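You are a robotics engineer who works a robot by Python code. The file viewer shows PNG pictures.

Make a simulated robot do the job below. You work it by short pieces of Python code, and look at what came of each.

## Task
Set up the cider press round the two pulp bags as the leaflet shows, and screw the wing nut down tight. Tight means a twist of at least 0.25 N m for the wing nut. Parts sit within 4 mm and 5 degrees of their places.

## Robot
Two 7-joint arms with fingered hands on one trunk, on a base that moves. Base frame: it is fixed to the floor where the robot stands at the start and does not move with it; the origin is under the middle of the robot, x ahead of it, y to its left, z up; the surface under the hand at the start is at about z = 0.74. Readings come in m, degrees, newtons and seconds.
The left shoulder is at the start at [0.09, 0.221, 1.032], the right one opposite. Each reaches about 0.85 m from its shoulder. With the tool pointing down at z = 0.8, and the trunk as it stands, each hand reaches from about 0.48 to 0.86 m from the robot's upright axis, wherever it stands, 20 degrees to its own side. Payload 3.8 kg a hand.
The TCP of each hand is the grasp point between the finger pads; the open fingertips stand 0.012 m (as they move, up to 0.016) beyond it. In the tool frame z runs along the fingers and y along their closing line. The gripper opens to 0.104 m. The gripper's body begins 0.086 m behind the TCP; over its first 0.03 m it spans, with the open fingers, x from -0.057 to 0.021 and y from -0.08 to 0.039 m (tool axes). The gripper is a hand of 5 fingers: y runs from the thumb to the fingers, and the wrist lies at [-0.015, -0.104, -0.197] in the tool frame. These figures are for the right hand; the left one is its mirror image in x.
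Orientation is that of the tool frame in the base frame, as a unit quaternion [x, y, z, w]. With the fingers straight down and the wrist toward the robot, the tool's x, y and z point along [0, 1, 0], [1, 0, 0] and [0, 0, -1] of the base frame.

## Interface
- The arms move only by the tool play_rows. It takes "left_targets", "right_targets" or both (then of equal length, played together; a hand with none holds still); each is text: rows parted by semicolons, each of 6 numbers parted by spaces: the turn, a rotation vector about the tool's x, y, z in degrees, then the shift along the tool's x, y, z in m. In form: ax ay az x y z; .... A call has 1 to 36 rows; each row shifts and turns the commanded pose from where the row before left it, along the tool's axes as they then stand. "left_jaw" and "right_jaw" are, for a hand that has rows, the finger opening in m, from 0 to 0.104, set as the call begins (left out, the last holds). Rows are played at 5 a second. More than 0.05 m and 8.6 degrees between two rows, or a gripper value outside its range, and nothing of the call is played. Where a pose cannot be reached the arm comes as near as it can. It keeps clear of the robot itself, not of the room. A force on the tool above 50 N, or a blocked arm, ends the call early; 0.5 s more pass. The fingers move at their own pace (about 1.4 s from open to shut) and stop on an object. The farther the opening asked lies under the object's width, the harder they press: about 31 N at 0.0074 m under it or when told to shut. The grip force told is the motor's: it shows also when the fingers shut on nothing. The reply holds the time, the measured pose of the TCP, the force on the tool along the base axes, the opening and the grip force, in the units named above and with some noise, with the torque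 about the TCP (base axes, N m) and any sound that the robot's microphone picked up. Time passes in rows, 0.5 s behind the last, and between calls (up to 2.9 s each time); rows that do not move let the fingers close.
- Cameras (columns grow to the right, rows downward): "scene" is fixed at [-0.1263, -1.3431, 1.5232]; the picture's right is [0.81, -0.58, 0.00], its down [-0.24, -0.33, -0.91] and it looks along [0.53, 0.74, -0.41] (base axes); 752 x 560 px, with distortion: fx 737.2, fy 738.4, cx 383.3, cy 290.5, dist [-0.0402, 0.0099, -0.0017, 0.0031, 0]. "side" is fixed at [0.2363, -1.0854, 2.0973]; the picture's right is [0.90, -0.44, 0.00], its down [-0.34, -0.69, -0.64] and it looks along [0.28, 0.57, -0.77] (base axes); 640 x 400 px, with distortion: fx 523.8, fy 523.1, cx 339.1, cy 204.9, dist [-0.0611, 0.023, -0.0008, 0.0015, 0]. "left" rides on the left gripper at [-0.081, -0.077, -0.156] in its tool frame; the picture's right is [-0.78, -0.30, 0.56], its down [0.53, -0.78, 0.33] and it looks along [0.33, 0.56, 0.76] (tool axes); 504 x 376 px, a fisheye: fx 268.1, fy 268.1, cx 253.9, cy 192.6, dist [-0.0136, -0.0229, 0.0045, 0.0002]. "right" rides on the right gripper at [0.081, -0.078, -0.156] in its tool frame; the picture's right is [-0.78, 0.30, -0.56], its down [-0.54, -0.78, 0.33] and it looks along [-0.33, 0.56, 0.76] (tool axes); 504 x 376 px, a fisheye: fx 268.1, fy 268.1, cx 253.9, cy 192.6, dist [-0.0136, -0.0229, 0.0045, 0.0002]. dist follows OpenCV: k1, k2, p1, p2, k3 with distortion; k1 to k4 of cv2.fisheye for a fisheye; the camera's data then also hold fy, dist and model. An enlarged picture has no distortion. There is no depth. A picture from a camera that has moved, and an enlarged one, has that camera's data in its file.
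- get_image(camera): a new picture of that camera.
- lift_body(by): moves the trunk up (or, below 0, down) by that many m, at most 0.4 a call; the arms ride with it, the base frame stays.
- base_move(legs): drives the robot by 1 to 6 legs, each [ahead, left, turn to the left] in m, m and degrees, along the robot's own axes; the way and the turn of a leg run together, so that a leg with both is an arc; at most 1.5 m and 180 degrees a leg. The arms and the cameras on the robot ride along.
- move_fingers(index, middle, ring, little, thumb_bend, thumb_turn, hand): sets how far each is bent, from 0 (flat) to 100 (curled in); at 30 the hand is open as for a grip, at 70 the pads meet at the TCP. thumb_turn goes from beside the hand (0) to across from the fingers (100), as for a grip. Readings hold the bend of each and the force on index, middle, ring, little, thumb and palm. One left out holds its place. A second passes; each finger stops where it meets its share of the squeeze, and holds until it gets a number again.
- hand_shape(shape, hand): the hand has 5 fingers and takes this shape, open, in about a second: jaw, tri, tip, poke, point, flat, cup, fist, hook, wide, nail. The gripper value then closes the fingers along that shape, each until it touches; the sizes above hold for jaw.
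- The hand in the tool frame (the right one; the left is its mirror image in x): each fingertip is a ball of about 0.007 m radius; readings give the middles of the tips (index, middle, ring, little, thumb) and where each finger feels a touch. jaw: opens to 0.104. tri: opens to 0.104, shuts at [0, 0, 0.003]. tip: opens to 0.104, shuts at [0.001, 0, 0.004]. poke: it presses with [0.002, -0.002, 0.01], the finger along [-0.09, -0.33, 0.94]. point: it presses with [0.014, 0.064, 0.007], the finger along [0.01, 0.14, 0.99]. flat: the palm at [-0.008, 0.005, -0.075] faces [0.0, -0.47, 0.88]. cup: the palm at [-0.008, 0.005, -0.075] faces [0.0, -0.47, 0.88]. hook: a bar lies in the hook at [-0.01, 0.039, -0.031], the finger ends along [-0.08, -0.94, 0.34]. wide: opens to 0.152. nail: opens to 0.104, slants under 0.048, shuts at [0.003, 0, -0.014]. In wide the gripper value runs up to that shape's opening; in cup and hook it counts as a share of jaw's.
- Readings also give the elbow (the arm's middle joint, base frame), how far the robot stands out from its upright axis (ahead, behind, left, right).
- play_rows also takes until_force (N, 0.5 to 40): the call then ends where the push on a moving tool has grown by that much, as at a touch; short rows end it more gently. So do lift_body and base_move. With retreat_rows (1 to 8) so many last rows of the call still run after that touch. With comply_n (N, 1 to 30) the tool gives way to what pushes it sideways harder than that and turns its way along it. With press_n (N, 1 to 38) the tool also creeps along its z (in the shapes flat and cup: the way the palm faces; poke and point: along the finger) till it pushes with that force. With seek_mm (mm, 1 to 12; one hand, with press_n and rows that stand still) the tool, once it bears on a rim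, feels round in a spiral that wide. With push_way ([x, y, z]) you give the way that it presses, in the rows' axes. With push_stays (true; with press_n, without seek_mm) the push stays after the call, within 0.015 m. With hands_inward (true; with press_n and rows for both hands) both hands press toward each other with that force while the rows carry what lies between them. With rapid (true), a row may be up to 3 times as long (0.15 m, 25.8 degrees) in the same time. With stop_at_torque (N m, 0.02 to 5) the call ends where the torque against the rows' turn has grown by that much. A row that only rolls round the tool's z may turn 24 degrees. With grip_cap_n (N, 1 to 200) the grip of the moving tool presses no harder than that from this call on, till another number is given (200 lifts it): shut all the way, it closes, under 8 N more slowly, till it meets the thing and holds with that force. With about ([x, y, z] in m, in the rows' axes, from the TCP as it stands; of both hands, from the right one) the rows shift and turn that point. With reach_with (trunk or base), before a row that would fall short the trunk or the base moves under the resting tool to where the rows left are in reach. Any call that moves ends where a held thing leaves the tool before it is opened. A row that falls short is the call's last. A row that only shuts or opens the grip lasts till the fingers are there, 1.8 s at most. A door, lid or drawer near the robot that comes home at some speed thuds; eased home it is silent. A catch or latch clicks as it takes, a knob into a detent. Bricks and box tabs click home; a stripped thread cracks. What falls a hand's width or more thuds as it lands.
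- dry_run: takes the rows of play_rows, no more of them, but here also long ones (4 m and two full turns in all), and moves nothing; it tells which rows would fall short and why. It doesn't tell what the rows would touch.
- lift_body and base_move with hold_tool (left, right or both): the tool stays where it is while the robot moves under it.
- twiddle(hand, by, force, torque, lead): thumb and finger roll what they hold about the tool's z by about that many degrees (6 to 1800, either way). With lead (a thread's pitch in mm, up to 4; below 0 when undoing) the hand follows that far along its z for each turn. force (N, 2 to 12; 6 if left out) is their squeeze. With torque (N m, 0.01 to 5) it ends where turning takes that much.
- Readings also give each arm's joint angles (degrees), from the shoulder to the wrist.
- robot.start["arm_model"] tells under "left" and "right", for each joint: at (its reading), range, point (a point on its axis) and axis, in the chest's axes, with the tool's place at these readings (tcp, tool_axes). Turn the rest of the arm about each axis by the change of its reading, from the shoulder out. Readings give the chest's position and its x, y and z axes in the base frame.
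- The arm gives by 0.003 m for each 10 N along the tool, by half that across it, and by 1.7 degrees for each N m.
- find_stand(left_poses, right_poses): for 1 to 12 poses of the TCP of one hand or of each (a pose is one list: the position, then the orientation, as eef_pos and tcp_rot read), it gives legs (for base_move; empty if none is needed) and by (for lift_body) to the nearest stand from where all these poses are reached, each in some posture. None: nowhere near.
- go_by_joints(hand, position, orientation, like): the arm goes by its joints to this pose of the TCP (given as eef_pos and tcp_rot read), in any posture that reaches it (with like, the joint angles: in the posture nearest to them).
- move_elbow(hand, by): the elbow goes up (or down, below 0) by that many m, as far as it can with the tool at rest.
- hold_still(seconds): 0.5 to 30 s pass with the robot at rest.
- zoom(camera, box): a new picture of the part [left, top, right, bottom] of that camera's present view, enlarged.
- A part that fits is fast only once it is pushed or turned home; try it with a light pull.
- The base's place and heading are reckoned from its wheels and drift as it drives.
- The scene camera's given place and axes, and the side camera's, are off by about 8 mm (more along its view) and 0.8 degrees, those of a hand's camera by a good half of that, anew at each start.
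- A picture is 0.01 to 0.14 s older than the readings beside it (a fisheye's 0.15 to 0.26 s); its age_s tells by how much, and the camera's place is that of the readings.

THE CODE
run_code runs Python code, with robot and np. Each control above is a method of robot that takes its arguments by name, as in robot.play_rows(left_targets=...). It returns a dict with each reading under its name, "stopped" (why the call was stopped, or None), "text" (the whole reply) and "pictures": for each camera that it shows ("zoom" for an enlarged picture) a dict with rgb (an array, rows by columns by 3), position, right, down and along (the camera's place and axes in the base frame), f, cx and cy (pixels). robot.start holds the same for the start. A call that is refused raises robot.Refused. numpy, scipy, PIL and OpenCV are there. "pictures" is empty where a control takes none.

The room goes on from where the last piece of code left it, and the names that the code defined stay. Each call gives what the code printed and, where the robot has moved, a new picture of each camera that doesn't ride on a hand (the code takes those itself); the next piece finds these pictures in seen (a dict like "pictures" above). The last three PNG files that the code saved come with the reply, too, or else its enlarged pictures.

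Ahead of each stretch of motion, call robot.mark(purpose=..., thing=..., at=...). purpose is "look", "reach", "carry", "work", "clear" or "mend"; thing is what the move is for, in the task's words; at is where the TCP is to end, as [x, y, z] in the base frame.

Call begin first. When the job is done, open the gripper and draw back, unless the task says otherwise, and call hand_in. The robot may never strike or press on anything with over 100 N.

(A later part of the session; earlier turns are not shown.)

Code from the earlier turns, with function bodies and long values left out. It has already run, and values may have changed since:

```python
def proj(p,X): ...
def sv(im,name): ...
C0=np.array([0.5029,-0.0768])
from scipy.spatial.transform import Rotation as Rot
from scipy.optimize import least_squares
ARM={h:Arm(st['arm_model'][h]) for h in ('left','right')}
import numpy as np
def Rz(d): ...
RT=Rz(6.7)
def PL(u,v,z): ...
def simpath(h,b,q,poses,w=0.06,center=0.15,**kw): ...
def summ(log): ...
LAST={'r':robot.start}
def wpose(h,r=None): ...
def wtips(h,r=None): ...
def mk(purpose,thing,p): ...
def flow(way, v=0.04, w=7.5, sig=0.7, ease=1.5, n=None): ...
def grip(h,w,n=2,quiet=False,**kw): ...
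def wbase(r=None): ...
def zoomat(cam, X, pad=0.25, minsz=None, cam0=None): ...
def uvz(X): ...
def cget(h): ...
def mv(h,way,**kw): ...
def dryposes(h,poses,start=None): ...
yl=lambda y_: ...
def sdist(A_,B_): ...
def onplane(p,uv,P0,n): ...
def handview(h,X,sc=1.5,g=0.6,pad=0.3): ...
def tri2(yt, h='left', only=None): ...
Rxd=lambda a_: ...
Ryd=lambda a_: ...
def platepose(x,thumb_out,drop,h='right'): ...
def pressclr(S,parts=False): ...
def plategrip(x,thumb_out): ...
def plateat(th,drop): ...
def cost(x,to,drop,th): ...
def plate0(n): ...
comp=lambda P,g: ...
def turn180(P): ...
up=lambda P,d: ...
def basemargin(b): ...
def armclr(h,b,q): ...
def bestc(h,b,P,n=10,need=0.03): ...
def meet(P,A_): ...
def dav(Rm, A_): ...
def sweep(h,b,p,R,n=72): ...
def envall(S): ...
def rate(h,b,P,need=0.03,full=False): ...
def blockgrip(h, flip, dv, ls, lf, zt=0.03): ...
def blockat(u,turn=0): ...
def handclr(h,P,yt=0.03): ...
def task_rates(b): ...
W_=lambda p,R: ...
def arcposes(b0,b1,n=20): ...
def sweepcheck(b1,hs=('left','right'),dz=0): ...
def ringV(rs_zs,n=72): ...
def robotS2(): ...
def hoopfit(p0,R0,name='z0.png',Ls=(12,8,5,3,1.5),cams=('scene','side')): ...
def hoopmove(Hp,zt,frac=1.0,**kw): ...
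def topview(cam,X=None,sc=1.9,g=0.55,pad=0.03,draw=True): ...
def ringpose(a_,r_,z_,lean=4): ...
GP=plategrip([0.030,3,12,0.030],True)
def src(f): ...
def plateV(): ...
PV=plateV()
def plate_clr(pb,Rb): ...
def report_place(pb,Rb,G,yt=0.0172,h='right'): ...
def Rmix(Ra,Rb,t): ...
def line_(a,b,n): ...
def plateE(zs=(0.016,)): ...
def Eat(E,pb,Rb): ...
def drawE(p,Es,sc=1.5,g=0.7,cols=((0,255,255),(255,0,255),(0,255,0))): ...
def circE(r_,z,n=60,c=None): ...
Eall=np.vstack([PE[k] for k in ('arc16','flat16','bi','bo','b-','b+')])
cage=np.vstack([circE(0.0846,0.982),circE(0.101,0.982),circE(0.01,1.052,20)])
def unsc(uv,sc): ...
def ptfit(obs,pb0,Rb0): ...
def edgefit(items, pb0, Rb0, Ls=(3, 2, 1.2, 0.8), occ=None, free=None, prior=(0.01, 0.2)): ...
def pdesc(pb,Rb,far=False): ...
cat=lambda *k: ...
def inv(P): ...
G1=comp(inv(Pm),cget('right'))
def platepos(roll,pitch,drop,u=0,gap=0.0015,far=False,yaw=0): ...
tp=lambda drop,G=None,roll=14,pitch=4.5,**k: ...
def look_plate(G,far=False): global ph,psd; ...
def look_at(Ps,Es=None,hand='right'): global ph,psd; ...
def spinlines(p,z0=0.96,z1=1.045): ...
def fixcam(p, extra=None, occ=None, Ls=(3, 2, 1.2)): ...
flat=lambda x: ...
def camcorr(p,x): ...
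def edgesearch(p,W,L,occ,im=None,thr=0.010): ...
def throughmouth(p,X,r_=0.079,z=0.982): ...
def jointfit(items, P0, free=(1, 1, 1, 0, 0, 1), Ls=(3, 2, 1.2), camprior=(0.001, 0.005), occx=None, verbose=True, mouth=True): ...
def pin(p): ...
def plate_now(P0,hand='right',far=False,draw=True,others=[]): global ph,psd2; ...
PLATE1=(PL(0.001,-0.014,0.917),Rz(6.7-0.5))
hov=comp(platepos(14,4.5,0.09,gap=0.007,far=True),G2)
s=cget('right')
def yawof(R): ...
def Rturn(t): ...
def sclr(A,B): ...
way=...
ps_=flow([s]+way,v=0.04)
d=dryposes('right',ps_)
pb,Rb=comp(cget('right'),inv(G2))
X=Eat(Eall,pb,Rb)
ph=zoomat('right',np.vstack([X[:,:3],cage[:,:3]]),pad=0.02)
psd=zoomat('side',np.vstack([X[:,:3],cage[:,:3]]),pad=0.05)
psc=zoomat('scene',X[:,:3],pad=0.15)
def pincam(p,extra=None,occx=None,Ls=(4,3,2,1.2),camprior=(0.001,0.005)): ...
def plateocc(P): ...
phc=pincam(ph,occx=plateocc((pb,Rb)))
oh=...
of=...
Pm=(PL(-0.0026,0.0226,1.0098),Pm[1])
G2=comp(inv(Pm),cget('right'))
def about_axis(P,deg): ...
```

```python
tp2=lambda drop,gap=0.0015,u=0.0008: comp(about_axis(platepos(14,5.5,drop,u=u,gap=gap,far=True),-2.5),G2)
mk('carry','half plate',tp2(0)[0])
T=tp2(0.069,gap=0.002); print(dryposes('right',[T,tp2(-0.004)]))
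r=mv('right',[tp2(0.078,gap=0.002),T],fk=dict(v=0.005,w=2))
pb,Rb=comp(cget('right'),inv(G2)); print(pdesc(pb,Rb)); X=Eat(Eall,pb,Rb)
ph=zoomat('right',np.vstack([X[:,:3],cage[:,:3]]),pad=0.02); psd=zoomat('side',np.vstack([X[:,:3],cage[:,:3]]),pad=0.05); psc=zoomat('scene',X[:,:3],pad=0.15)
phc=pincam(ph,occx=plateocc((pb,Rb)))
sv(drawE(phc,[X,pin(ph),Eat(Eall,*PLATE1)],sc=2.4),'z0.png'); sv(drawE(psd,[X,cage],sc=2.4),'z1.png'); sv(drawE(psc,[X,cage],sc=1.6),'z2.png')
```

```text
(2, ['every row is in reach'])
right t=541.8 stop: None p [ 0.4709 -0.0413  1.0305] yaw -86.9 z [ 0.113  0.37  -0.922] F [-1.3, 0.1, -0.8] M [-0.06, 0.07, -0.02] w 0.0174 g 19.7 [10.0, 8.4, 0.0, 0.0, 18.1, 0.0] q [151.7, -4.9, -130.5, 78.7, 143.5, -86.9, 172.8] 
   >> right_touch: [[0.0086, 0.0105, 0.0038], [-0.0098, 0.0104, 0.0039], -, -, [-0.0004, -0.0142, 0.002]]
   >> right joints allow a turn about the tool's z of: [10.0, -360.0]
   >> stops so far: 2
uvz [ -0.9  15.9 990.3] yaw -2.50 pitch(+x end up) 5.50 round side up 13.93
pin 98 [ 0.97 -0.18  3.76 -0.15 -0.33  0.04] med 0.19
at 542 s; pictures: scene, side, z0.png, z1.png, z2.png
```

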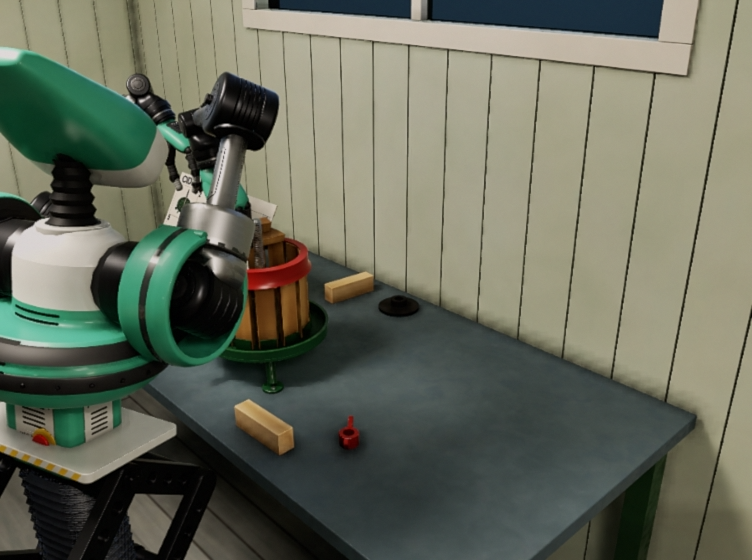

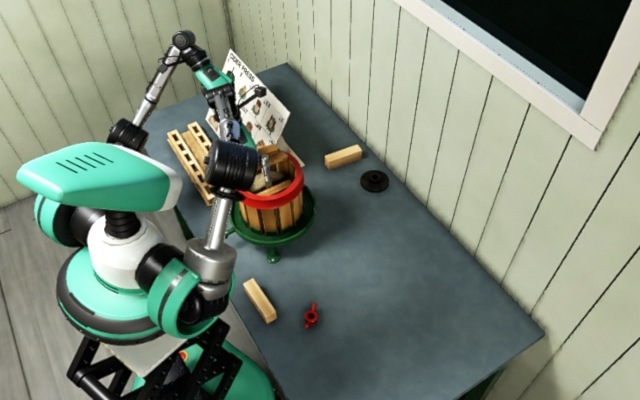

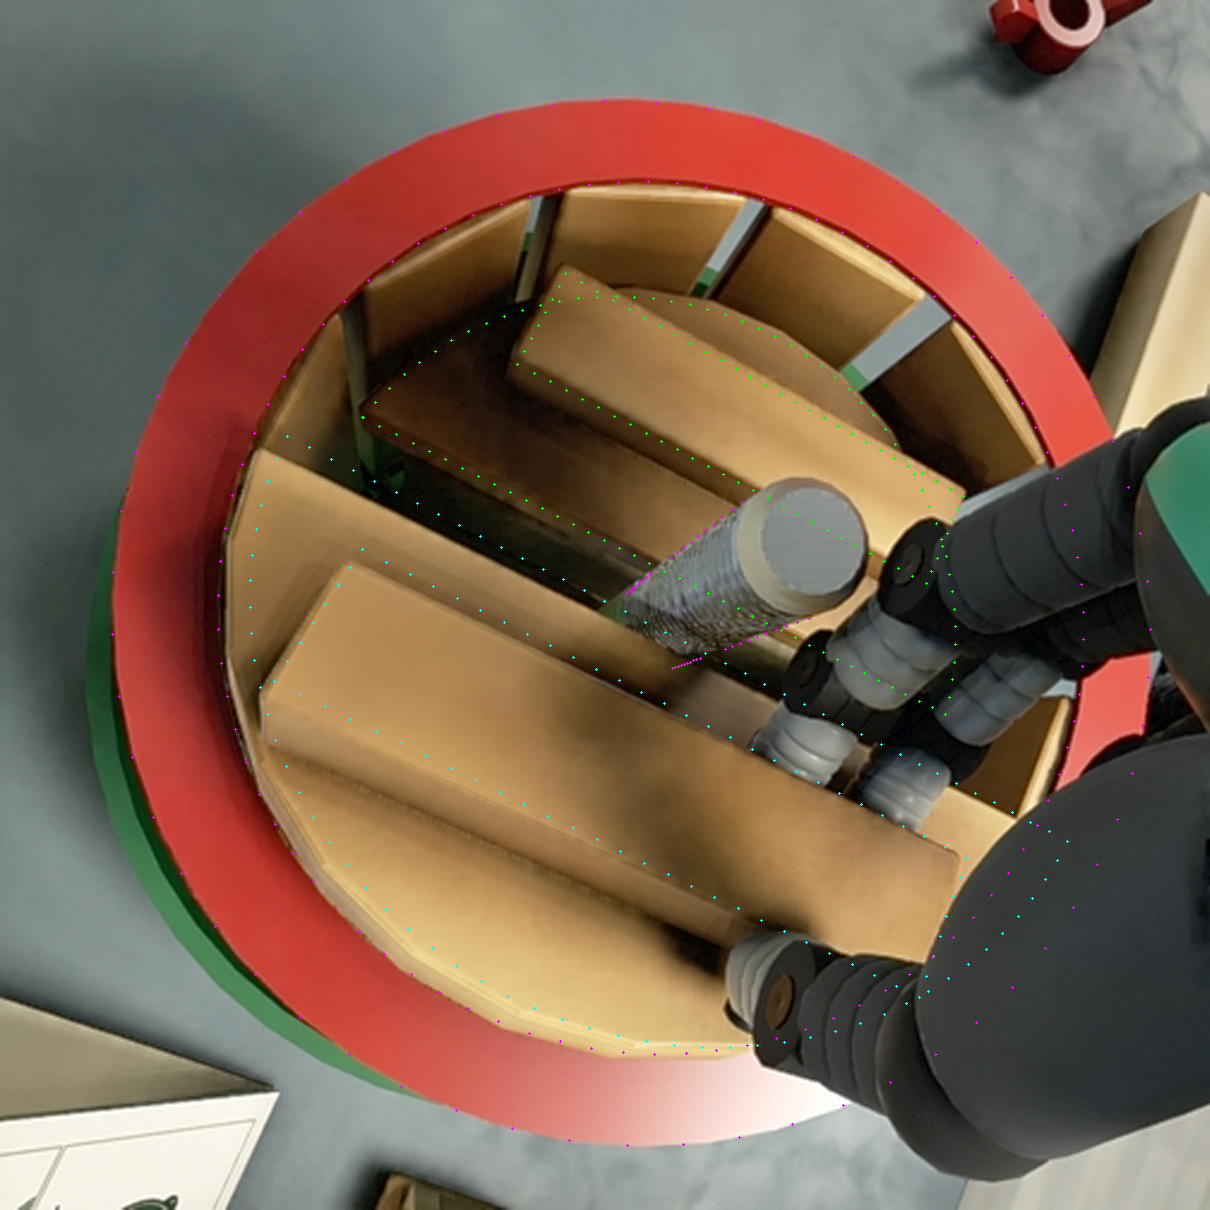

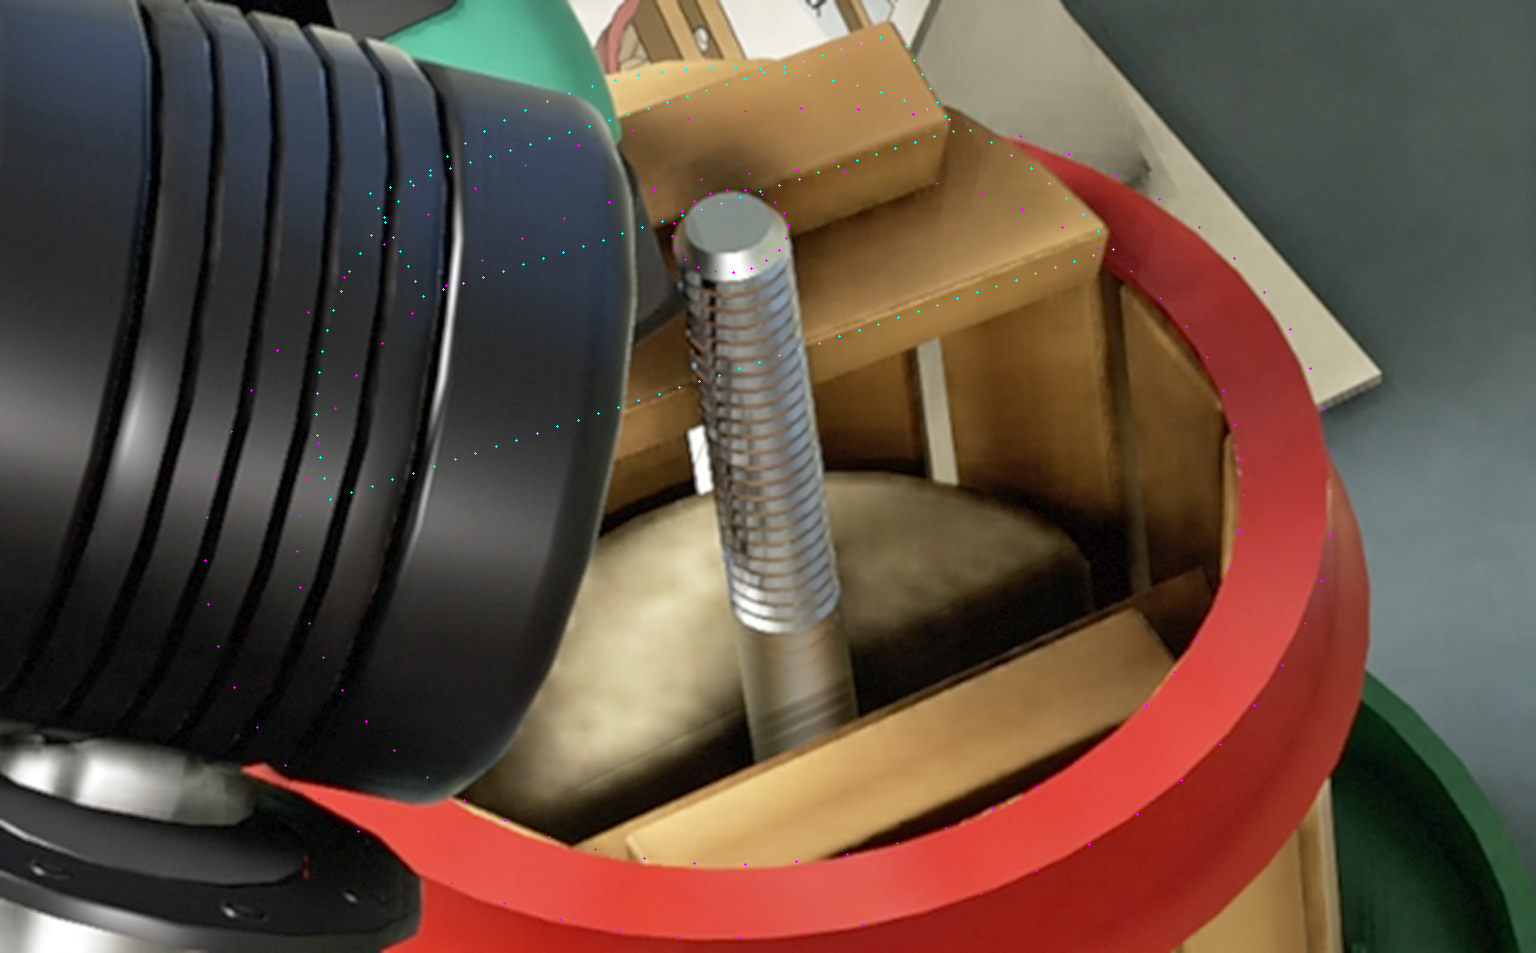

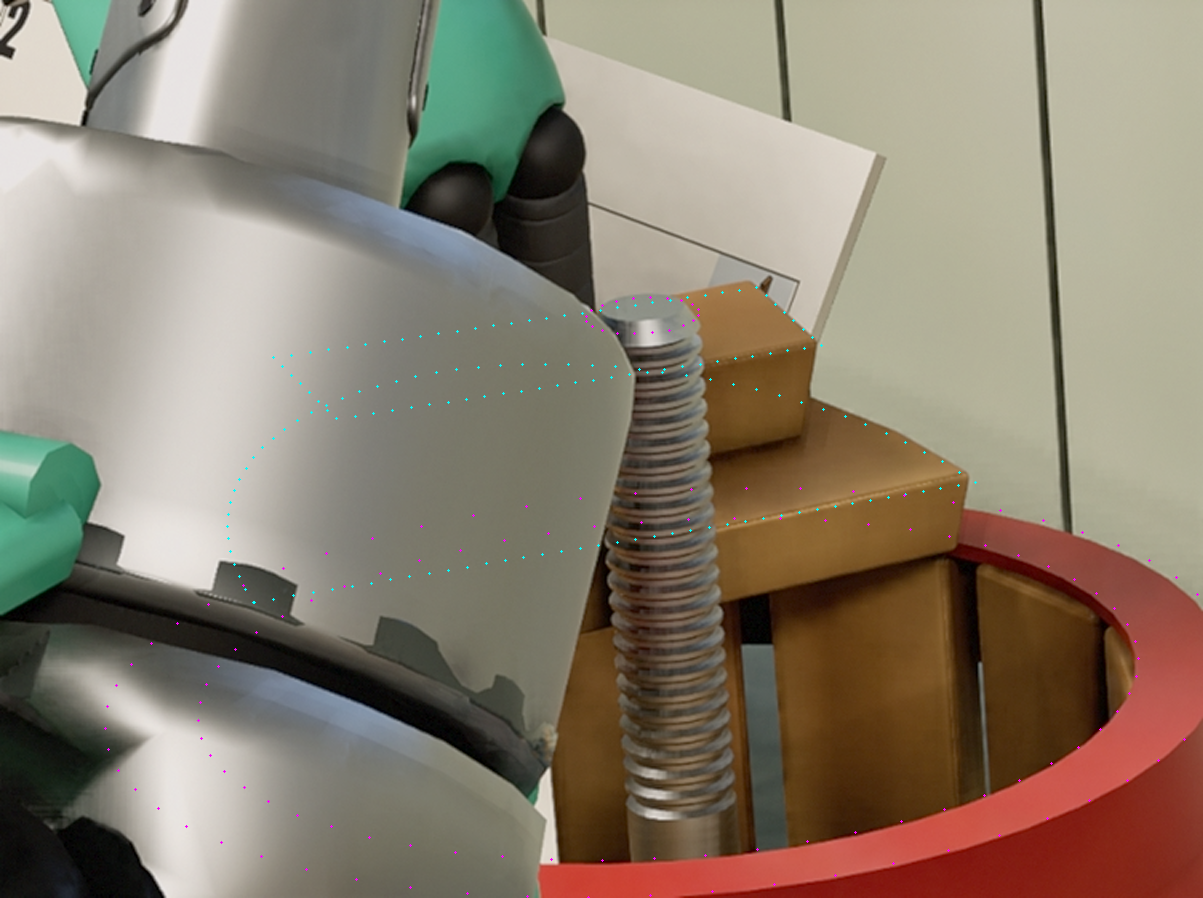

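```python
print(np.degrees(Rot.from_matrix(wpose('right')[1]@cget('right')[1].T).as_rotvec()),(wpose('right')[0]-cget('right')[0])*1e3, np.degrees(ARM['right'].rng).round())
oh=[(phc,(-0.076,0,0.016),unsc((259,449),2.4)),(phc,(-0.051,-0.0205,0.038),unsc((347,561),2.4)),(phc,(-0.051,-0.0435,0.038),unsc((260,692),2.4)),(phc,(0.051,-0.0205,0.038),unsc((962,854),2.4))]
of=[(psd,(-0.076,0,0.016),unsc((1108,230),2.4)),(psd,(-0.076,0,0),unsc((1097,279),2.4)),(psd,(-0.051,-0.0205,0.038),unsc((949,115),2.4)),(psd,(-0.051,-0.0435,0.038),unsc((890,21),2.4)),(psd,(-0.051,-0.0205,0.016),unsc((939,182),2.4)),
(psc,(-0.076,0,0.016),unsc((969,475),1.6)),(psc,(-0.076,0,0),unsc((956,549),1.6)),(psc,(-0.051,-0.0205,0.038),unsc((817,342),1.6)),(psc,(-0.051,-0.0435,0.038),unsc((752,281),1.6)),(psc,(-0.051,-0.0205,0.016),unsc((802,436),1.6))]
for nm,o in (('hand',oh),('fixed',of),('all',oh+of)):
    Pm,rs=ptfit(o,pb,Rb); print(nm,pdesc(*Pm),plate_clr(*Pm))
X_=PV@Pm[1].T+Pm[0]; q_=np.array([uvz(t) for t in X_]); print('max r',np.hypot(q_[:,0],q_[:,1]).max(),'min z',q_[:,2].min(), q_[np.argmin(q_[:,2])])
print(LAST['r']['text'][-900:])
```

```text
[ 0.0026  0.1776 -0.0583] [-0.9291  0.5481 -0.5339] [[ -66.  170.]
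 [ -23.  147.]
 [-147.  147.]
 [   2.  144.]
 [-164.  164.]
 [-115.  115.]
 [-172.  172.]]
hand uvz [  1.5  19.1 990.7] yaw -0.93 pitch(+x end up) 3.80 round side up 16.99 {'spin': 0.004634990650728216, 'stave': 0.007418179030490881, 'hoop': 0.006045994137754792}
fixed uvz [  0.9  18.6 989.7] yaw -1.03 pitch(+x end up) 5.04 round side up 15.22 {'spin': 0.004544256692158641, 'stave': 0.005709007604100286, 'hoop': 0.005875199071763766}
all uvz [  0.9  18.3 989.7] yaw -0.82 pitch(+x end up) 4.88 round side up 15.89 {'spin': 0.004061197967670311, 'stave': 0.005819653877541613, 'hoop': 0.005953061275682754}
max r 0.08158241232030344 min z 0.9832 [0.0767 0.0172 0.9832]
 0.07, -0.02]
right_gripper_width: 0.0174
right_grip_force: 19.7
right_shape: tri
right_bend: [65.0, 64.0, 100.0, 100.0, 62.0, 100.0]
right_finger forces: [10.0, 8.4, 0.0, 0.0, 18.1, 0.0]
right_fingertips: [[0.0091, 0.0141, 0.0039], [-0.0092, 0.0148, 0.0038], [-0.0244, -0.0041, -0.0648], [-0.0374, -0.0058, -0.0708], [-0.0017, -0.0191, 0.0029]]
right_touch: [[0.0086, 0.0105, 0.0038], [-0.0098, 0.0104, 0.0039], -, -, [-0.0004, -0.0142, 0.002]]
right_joint angles: [151.7, -4.9, -130.5, 78.7, 143.5, -86.9, 172.8]
right_elbow: [0.3626, -0.3267, 1.3238]
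right joints allow a turn about the tool's z of: [10.0, -360.0]
trunk travel left (down, up): [-0.191, 0.265]
robot x, y, heading: [0.0496, -0.3014, 29.1]
stands out: [0.609, 0.38, 0.422, 0.356]
chest position: [0.0721, -0.2886, 1.1161]
chest axes: [[0.8599, 0.4761, -0.1839], [-0.4844, 0.8749, -0.0001], [0.1609, 0.0892, 0.9829]]
stops so far: 2
at 542 s; pictures: none, as the robot has not moved
```

```python
Pm=(PL(0.0009,0.0185,0.9897),Pm[1]); G2=comp(inv(Pm),cget('right'))
tp2=lambda drop,gap=0.0015,u=0.0006: comp(about_axis(platepos(15,5.0,drop,u=u,gap=gap,far=True),-1.5),G2)
for dr_0 in (0.068,0.04,0.0,-0.003): print(report_place(*about_axis(platepos(15,5.0,dr_0,u=0.0006,gap=0.0015,far=True),-1.5),G2,0.016 if dr_0>0 else 0.0205))
print(np.round((tp2(0.068)[0]-cget('right')[0])@RT*1e3,1),np.degrees(Rot.from_matrix(tp2(0.068)[1]@cget('right')[1].T).as_rotvec()))
way=[(tp2(0.067)[0],tp2(0)[1],0.0015),(tp2(0.045)[0],tp2(0)[1],0.004)]
print(summ(simpath('right',wbase(),np.radians(LAST['r']['right_joint angles']),flow([cget('right')]+way+[tp2(0)],v=0.005))))
r=mv('right',way,fk=dict(v=0.004,w=1.0),until_force=2.5)
pb,Rb=comp(cget('right'),inv(G2)); print(pdesc(pb,Rb)); X=Eat(Eall,pb,Rb)
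ph=zoomat('right',np.vstack([X[:,:3],cage[:,:3]]),pad=0.02); psd=zoomat('side',np.vstack([X[:,:3],cage[:,:3]]),pad=0.05)
phc=pincam(ph,occx=plateocc((pb,Rb)))
sv(drawE(phc,[X,pin(ph),Eat(Eall,*PLATE1)],sc=2.4),'z0.png'); sv(drawE(psd,[X,cage],sc=2.4),'z1.png')
```

```text
({'spin': 1.5, 'stave': 6.6, 'hoop': 8.2}, {'index': ('spin', 5.5)})
({'spin': 1.5, 'stave': 2.0, 'hoop': 5.8}, {'index': ('spin', 5.5)})
({'spin': 1.5, 'stave': 2.0, 'hoop': 9.4}, {'index': ('spin', 4.8), 'ring': ('stave', 11.1), 'little': ('hoop', 6.5), 'thumb': ('stave', 5.6), 'palm': ('spin', 11.4)})
({'spin': 1.5, 'stave': 2.0, 'hoop': 10.1}, {'index': ('spin', 4.8), 'ring': ('stave', 9.5), 'little': ('hoop', 3.5), 'thumb': ('stave', 4.8), 'palm': ('spin', 11.4)})
[-1.5 -1.9 -1.2] [-0.9577  0.0303 -0.5959]
err 0.000 marg 0 clear spindle 0.111 @18/19 end [ 151.  -11. -139.   83.  149.  -76.  172.]
right t=544.1 stop: None p [ 0.4697 -0.0443  1.0058] yaw -87.6 z [ 0.117  0.352 -0.929] F [-0.6, 0.4, -1.5] M [-0.04, 0.02, -0.01] w 0.0176 g 19.9 [10.0, 8.9, 0.0, 0.1, 18.5, 0.0] q [151.9, -7.2, -133.9, 80.6, 145.8, -83.4, 172.9] 
   >> right_touch: [[0.009, 0.0098, 0.0042], [-0.0095, 0.0098, 0.0039], -, -, [-0.0009, -0.0138, 0.0016]]
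   >> right joints allow a turn about the tool's z of: [10.0, -360.0]
   >> stops so far: 2
uvz [ -0.9  15.7 965.7] yaw -1.50 pitch(+x end up) 5.00 round side up 14.94
pin 120 [ 0.29  0.15  5.59 -0.02 -0.28  0.01] med 0.19
at 544 s; pictures: scene, side, z0.png, z1.png
```

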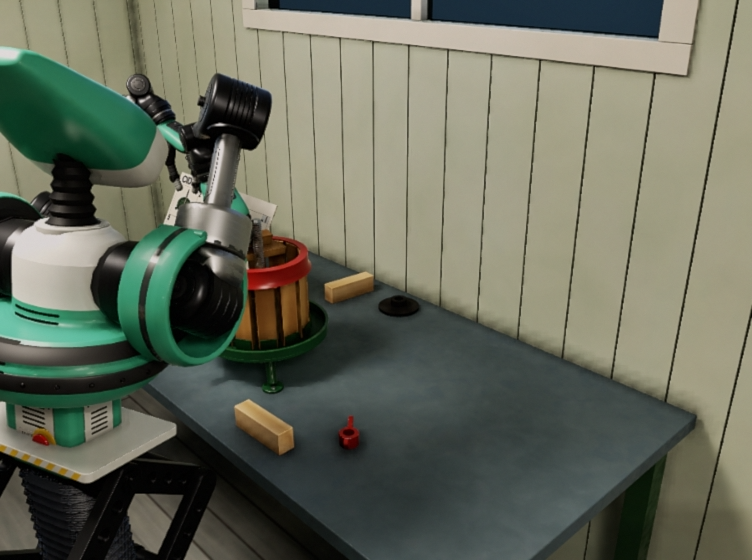

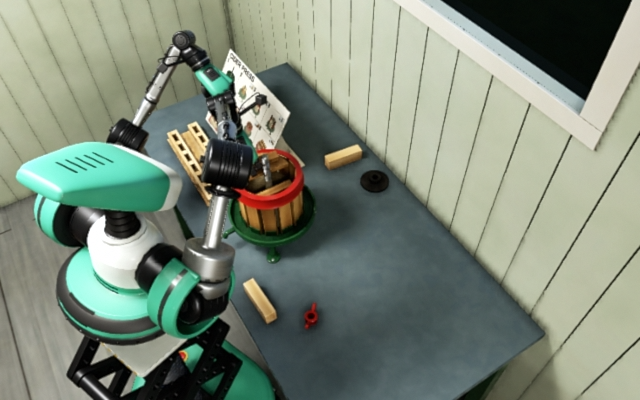

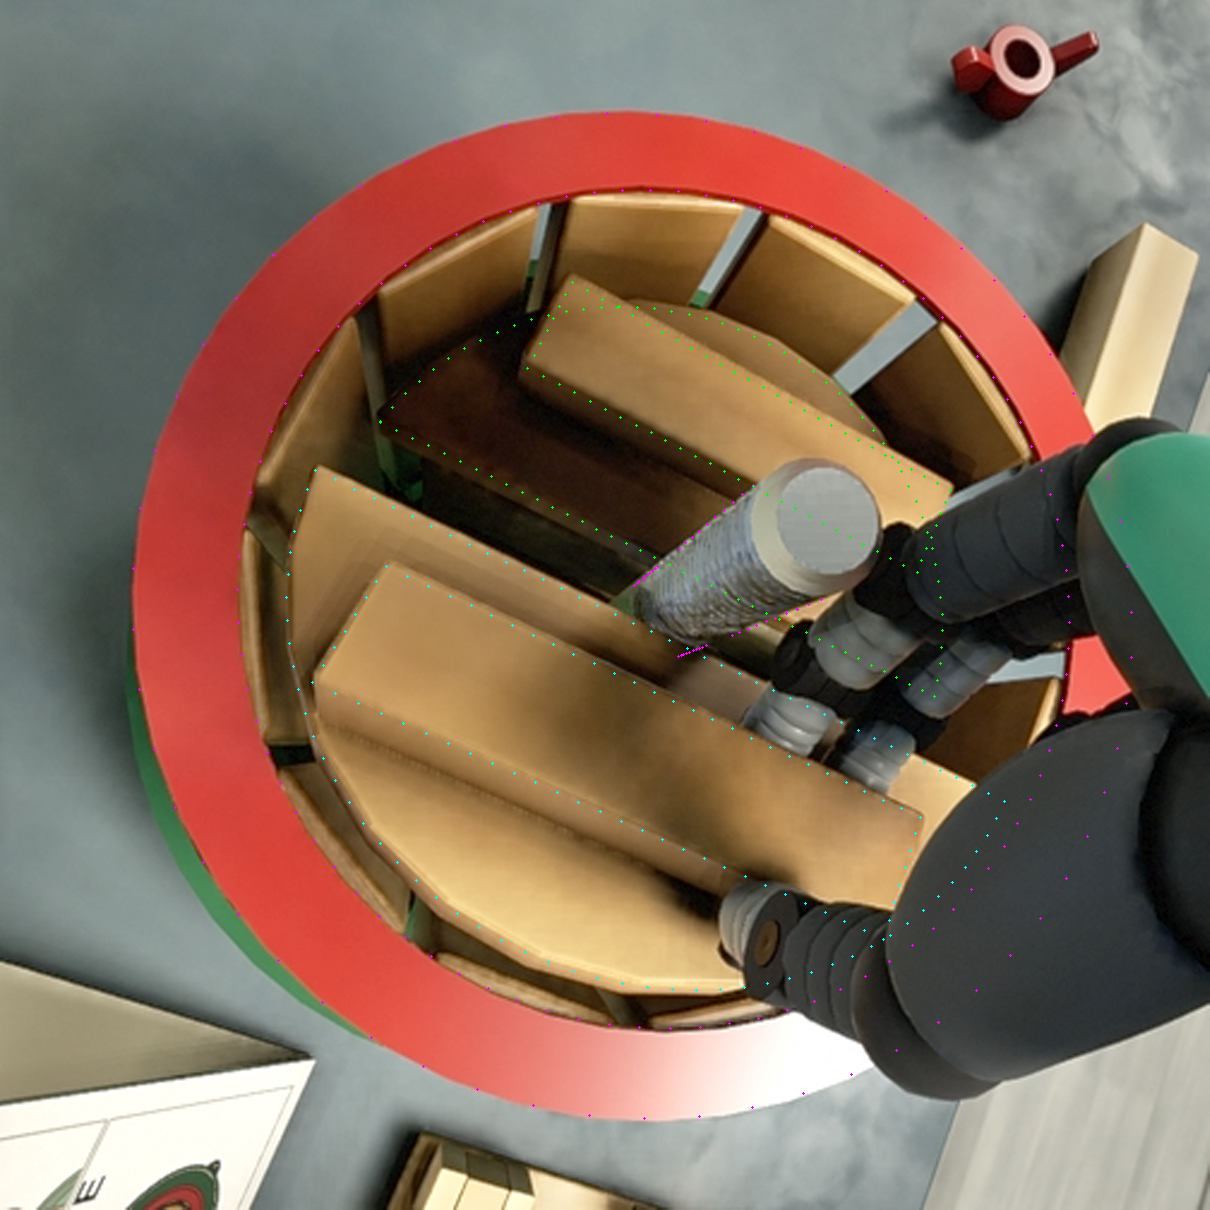

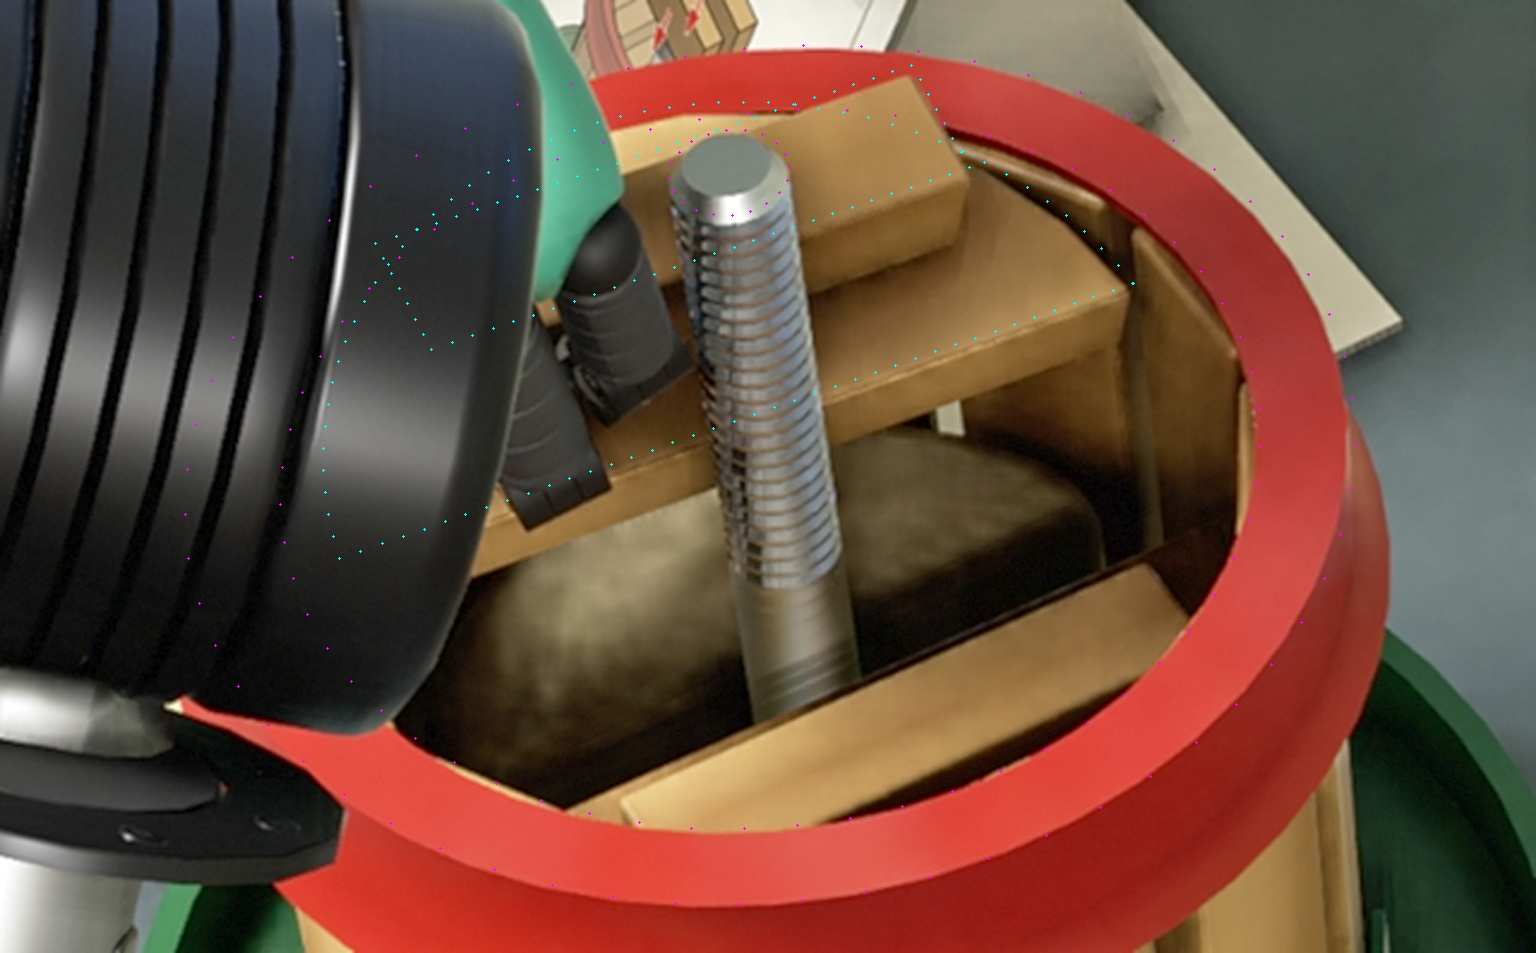

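```python
T=tp2(-0.002)
r=mv('right',[(tp2(0.01)[0],T[1],0.005),(T[0],T[1],0.003)],fk=dict(v=0.005),until_force=3)
pb,Rb=comp(cget('right'),inv(G2)); print(pdesc(pb,Rb)); X=Eat(Eall,pb,Rb)
ph=zoomat('right',np.vstack([X[:,:3],cage[:,:3]]),pad=0.02); psd=zoomat('side',np.vstack([X[:,:3],cage[:,:3]]),pad=0.05)
phc=pincam(ph)
sv(drawE(phc,[X,pin(ph),Eat(Eall,*PLATE1)],sc=2.4,g=0.55),'z0.png'); sv(drawE(psd,[X,cage],sc=2.4,g=0.55),'z1.png')
```

```text
right t=547.0 stop: None p [ 0.4706 -0.0433  0.9598] yaw -87.5 z [ 0.119  0.352 -0.928] F [-0.5, 0.3, -0.5] M [0.01, -0.06, 0.0] w 0.0176 g 19.4 [11.0, 8.0, 0.1, 0.1, 19.3, 0.0] q [150.3, -10.4, -138.0, 83.2, 147.4, -76.4, 173.2] 
   >> right_touch: [[0.0094, 0.0094, 0.0037], [-0.0092, 0.0104, 0.0042], -, -, [0.0005, -0.0156, 0.003]]
   >> right joints allow a turn about the tool's z of: [10.0, -360.0]
   >> stops so far: 2
uvz [ -0.9  15.7 918.7] yaw -1.50 pitch(+x end up) 5.00 round side up 14.94
pin 141 [ 1.98 -0.09  4.19 -0.15 -0.15  0.03] med 0.22
at 547 s; pictures: scene, side, z0.png, z1.png
```

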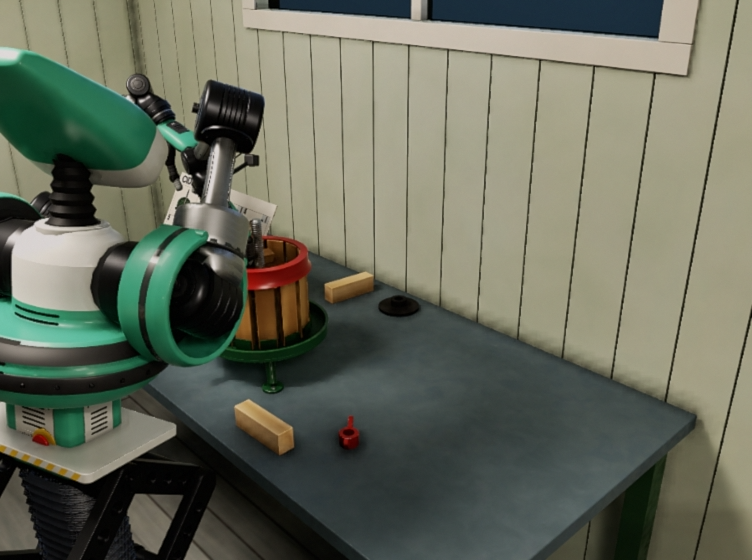

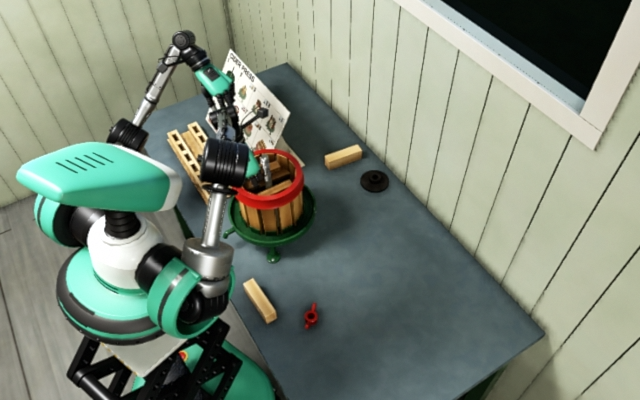

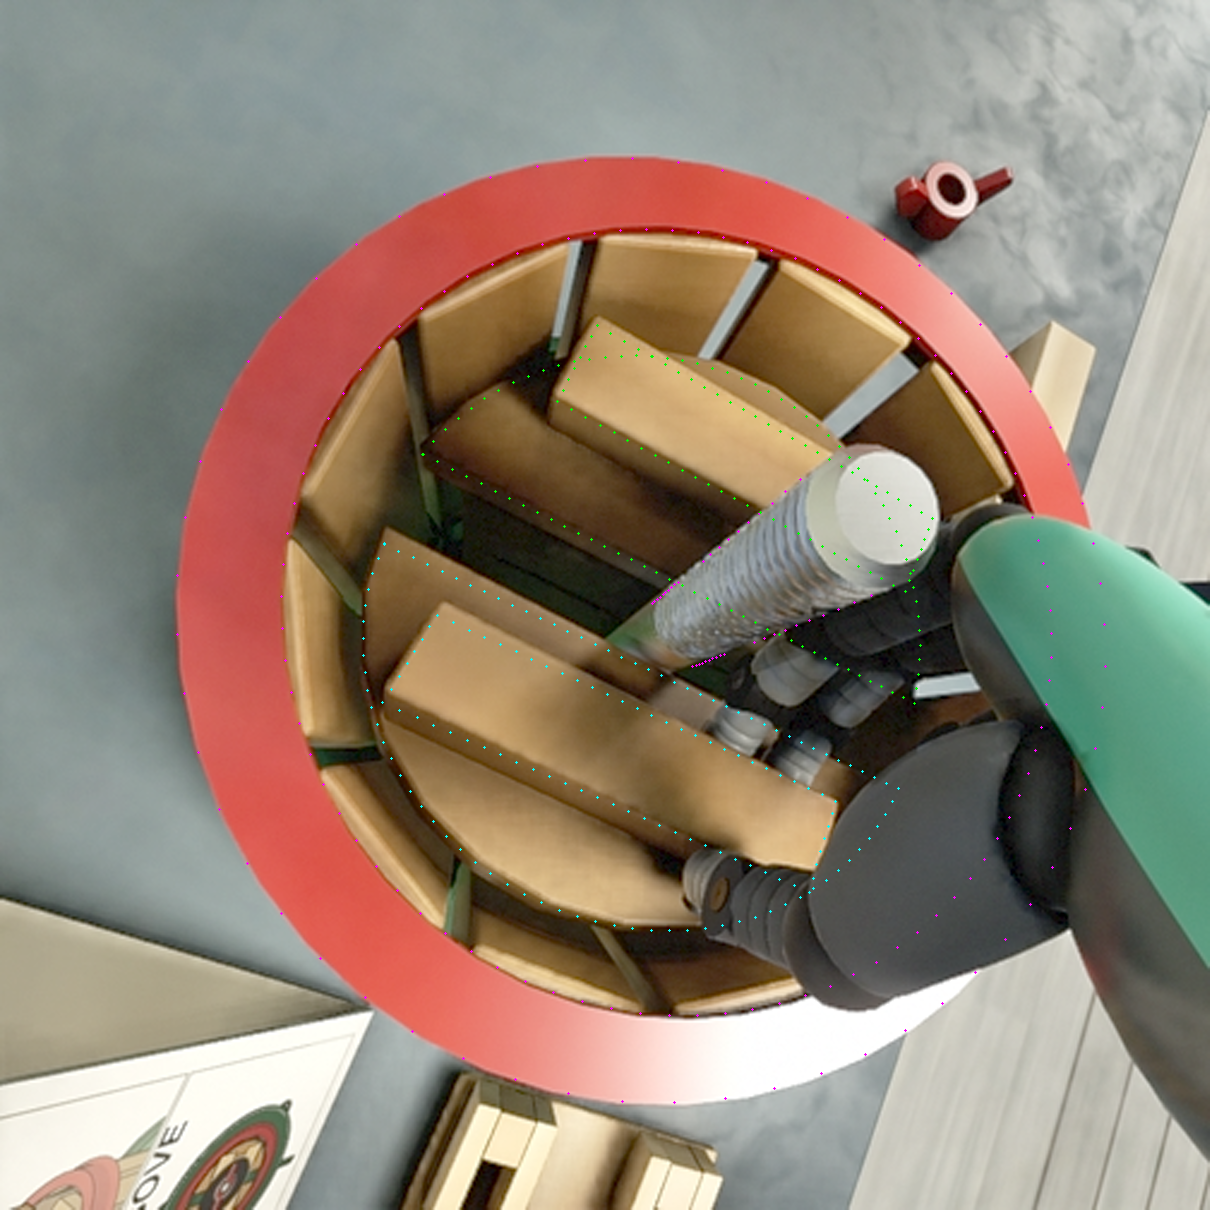

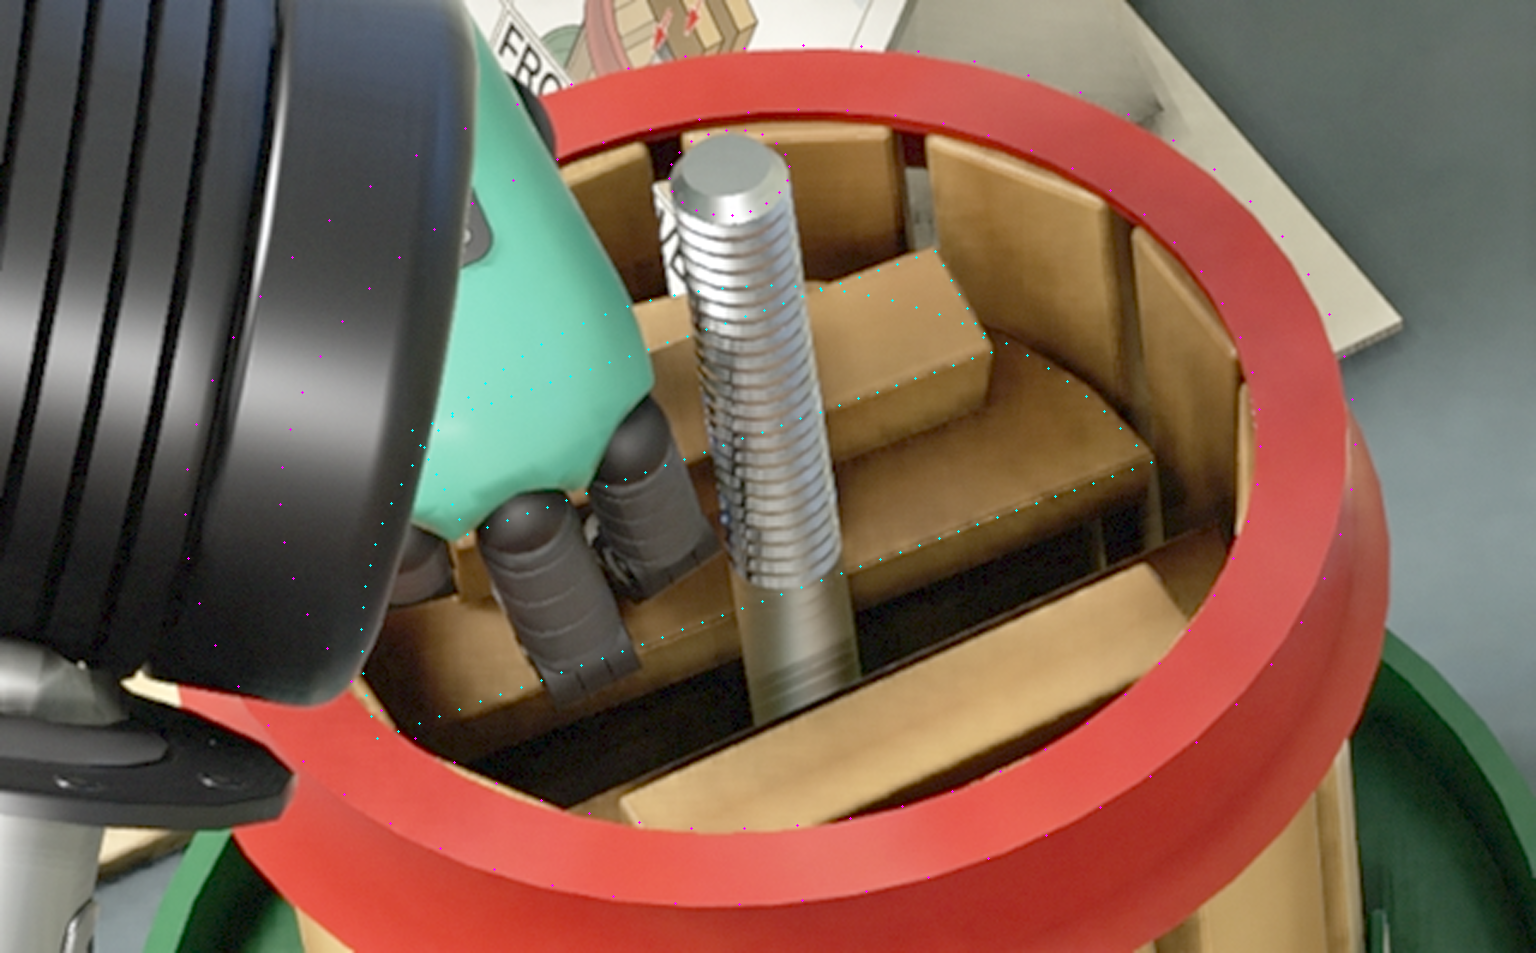

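```python
mk('clear','half plate',cget('right')[0])
r=grip('right',0.029,n=3)
P0_=turn180((PL(0,-0.013,0.917),RT)); X=Eat(Eall,*P0_)
ph=zoomat('right',np.vstack([X[:,:3],cage[:,:3]]),pad=0.02); psd=zoomat('side',np.vstack([X[:,:3],cage[:,:3]]),pad=0.05)
phc=pincam(ph)
sv(drawE(phc,[X,pin(ph),Eat(Eall,*PLATE1)],sc=2.4,g=0.55),'z0.png'); sv(drawE(psd,[X,cage],sc=2.4,g=0.55),'z1.png')
Pf,cs_=jointfit([(phc,cat('flat16','bi','bo','b-','b+','arc16'),None),(psd,cat('flat16','bi','bo','arc16','b-','bil'),None)],P0_,free=(1,1,1,0,0,1),Ls=(4,3,2,1.2)); print(pdesc(*Pf))
```

```text
right t=548.9 stop: None p [ 0.4708 -0.0431  0.9594] yaw -87.5 z [ 0.119  0.354 -0.928] F [0.4, 0.9, -0.7] M [0.02, 0.0, 0.01] w 0.0292 g 0.0 [0.0, 0.0, 0.0, 0.0, 0.0, 0.0] q [150.2, -10.4, -138.0, 83.1, 147.4, -76.3, 173.2] 
   >> left_mean force: [0.03, -0.02, -0.04]
   >> right_mean force: [-0.11, 0.13, -0.3]
   >> right joints allow a turn about the tool's z of: [10.0, -360.0]
   >> stops so far: 2
pin 137 [ 2.06 -0.06  3.62 -0.15 -0.17  0.03] med 0.22
n [106, 44] med 0.15 cams []
uvz [  1.1  10.3 918.5] yaw -0.53 pitch(+x end up) 0.00 round side up -0.00
at 549 s; pictures: scene, side, z0.png, z1.png
```

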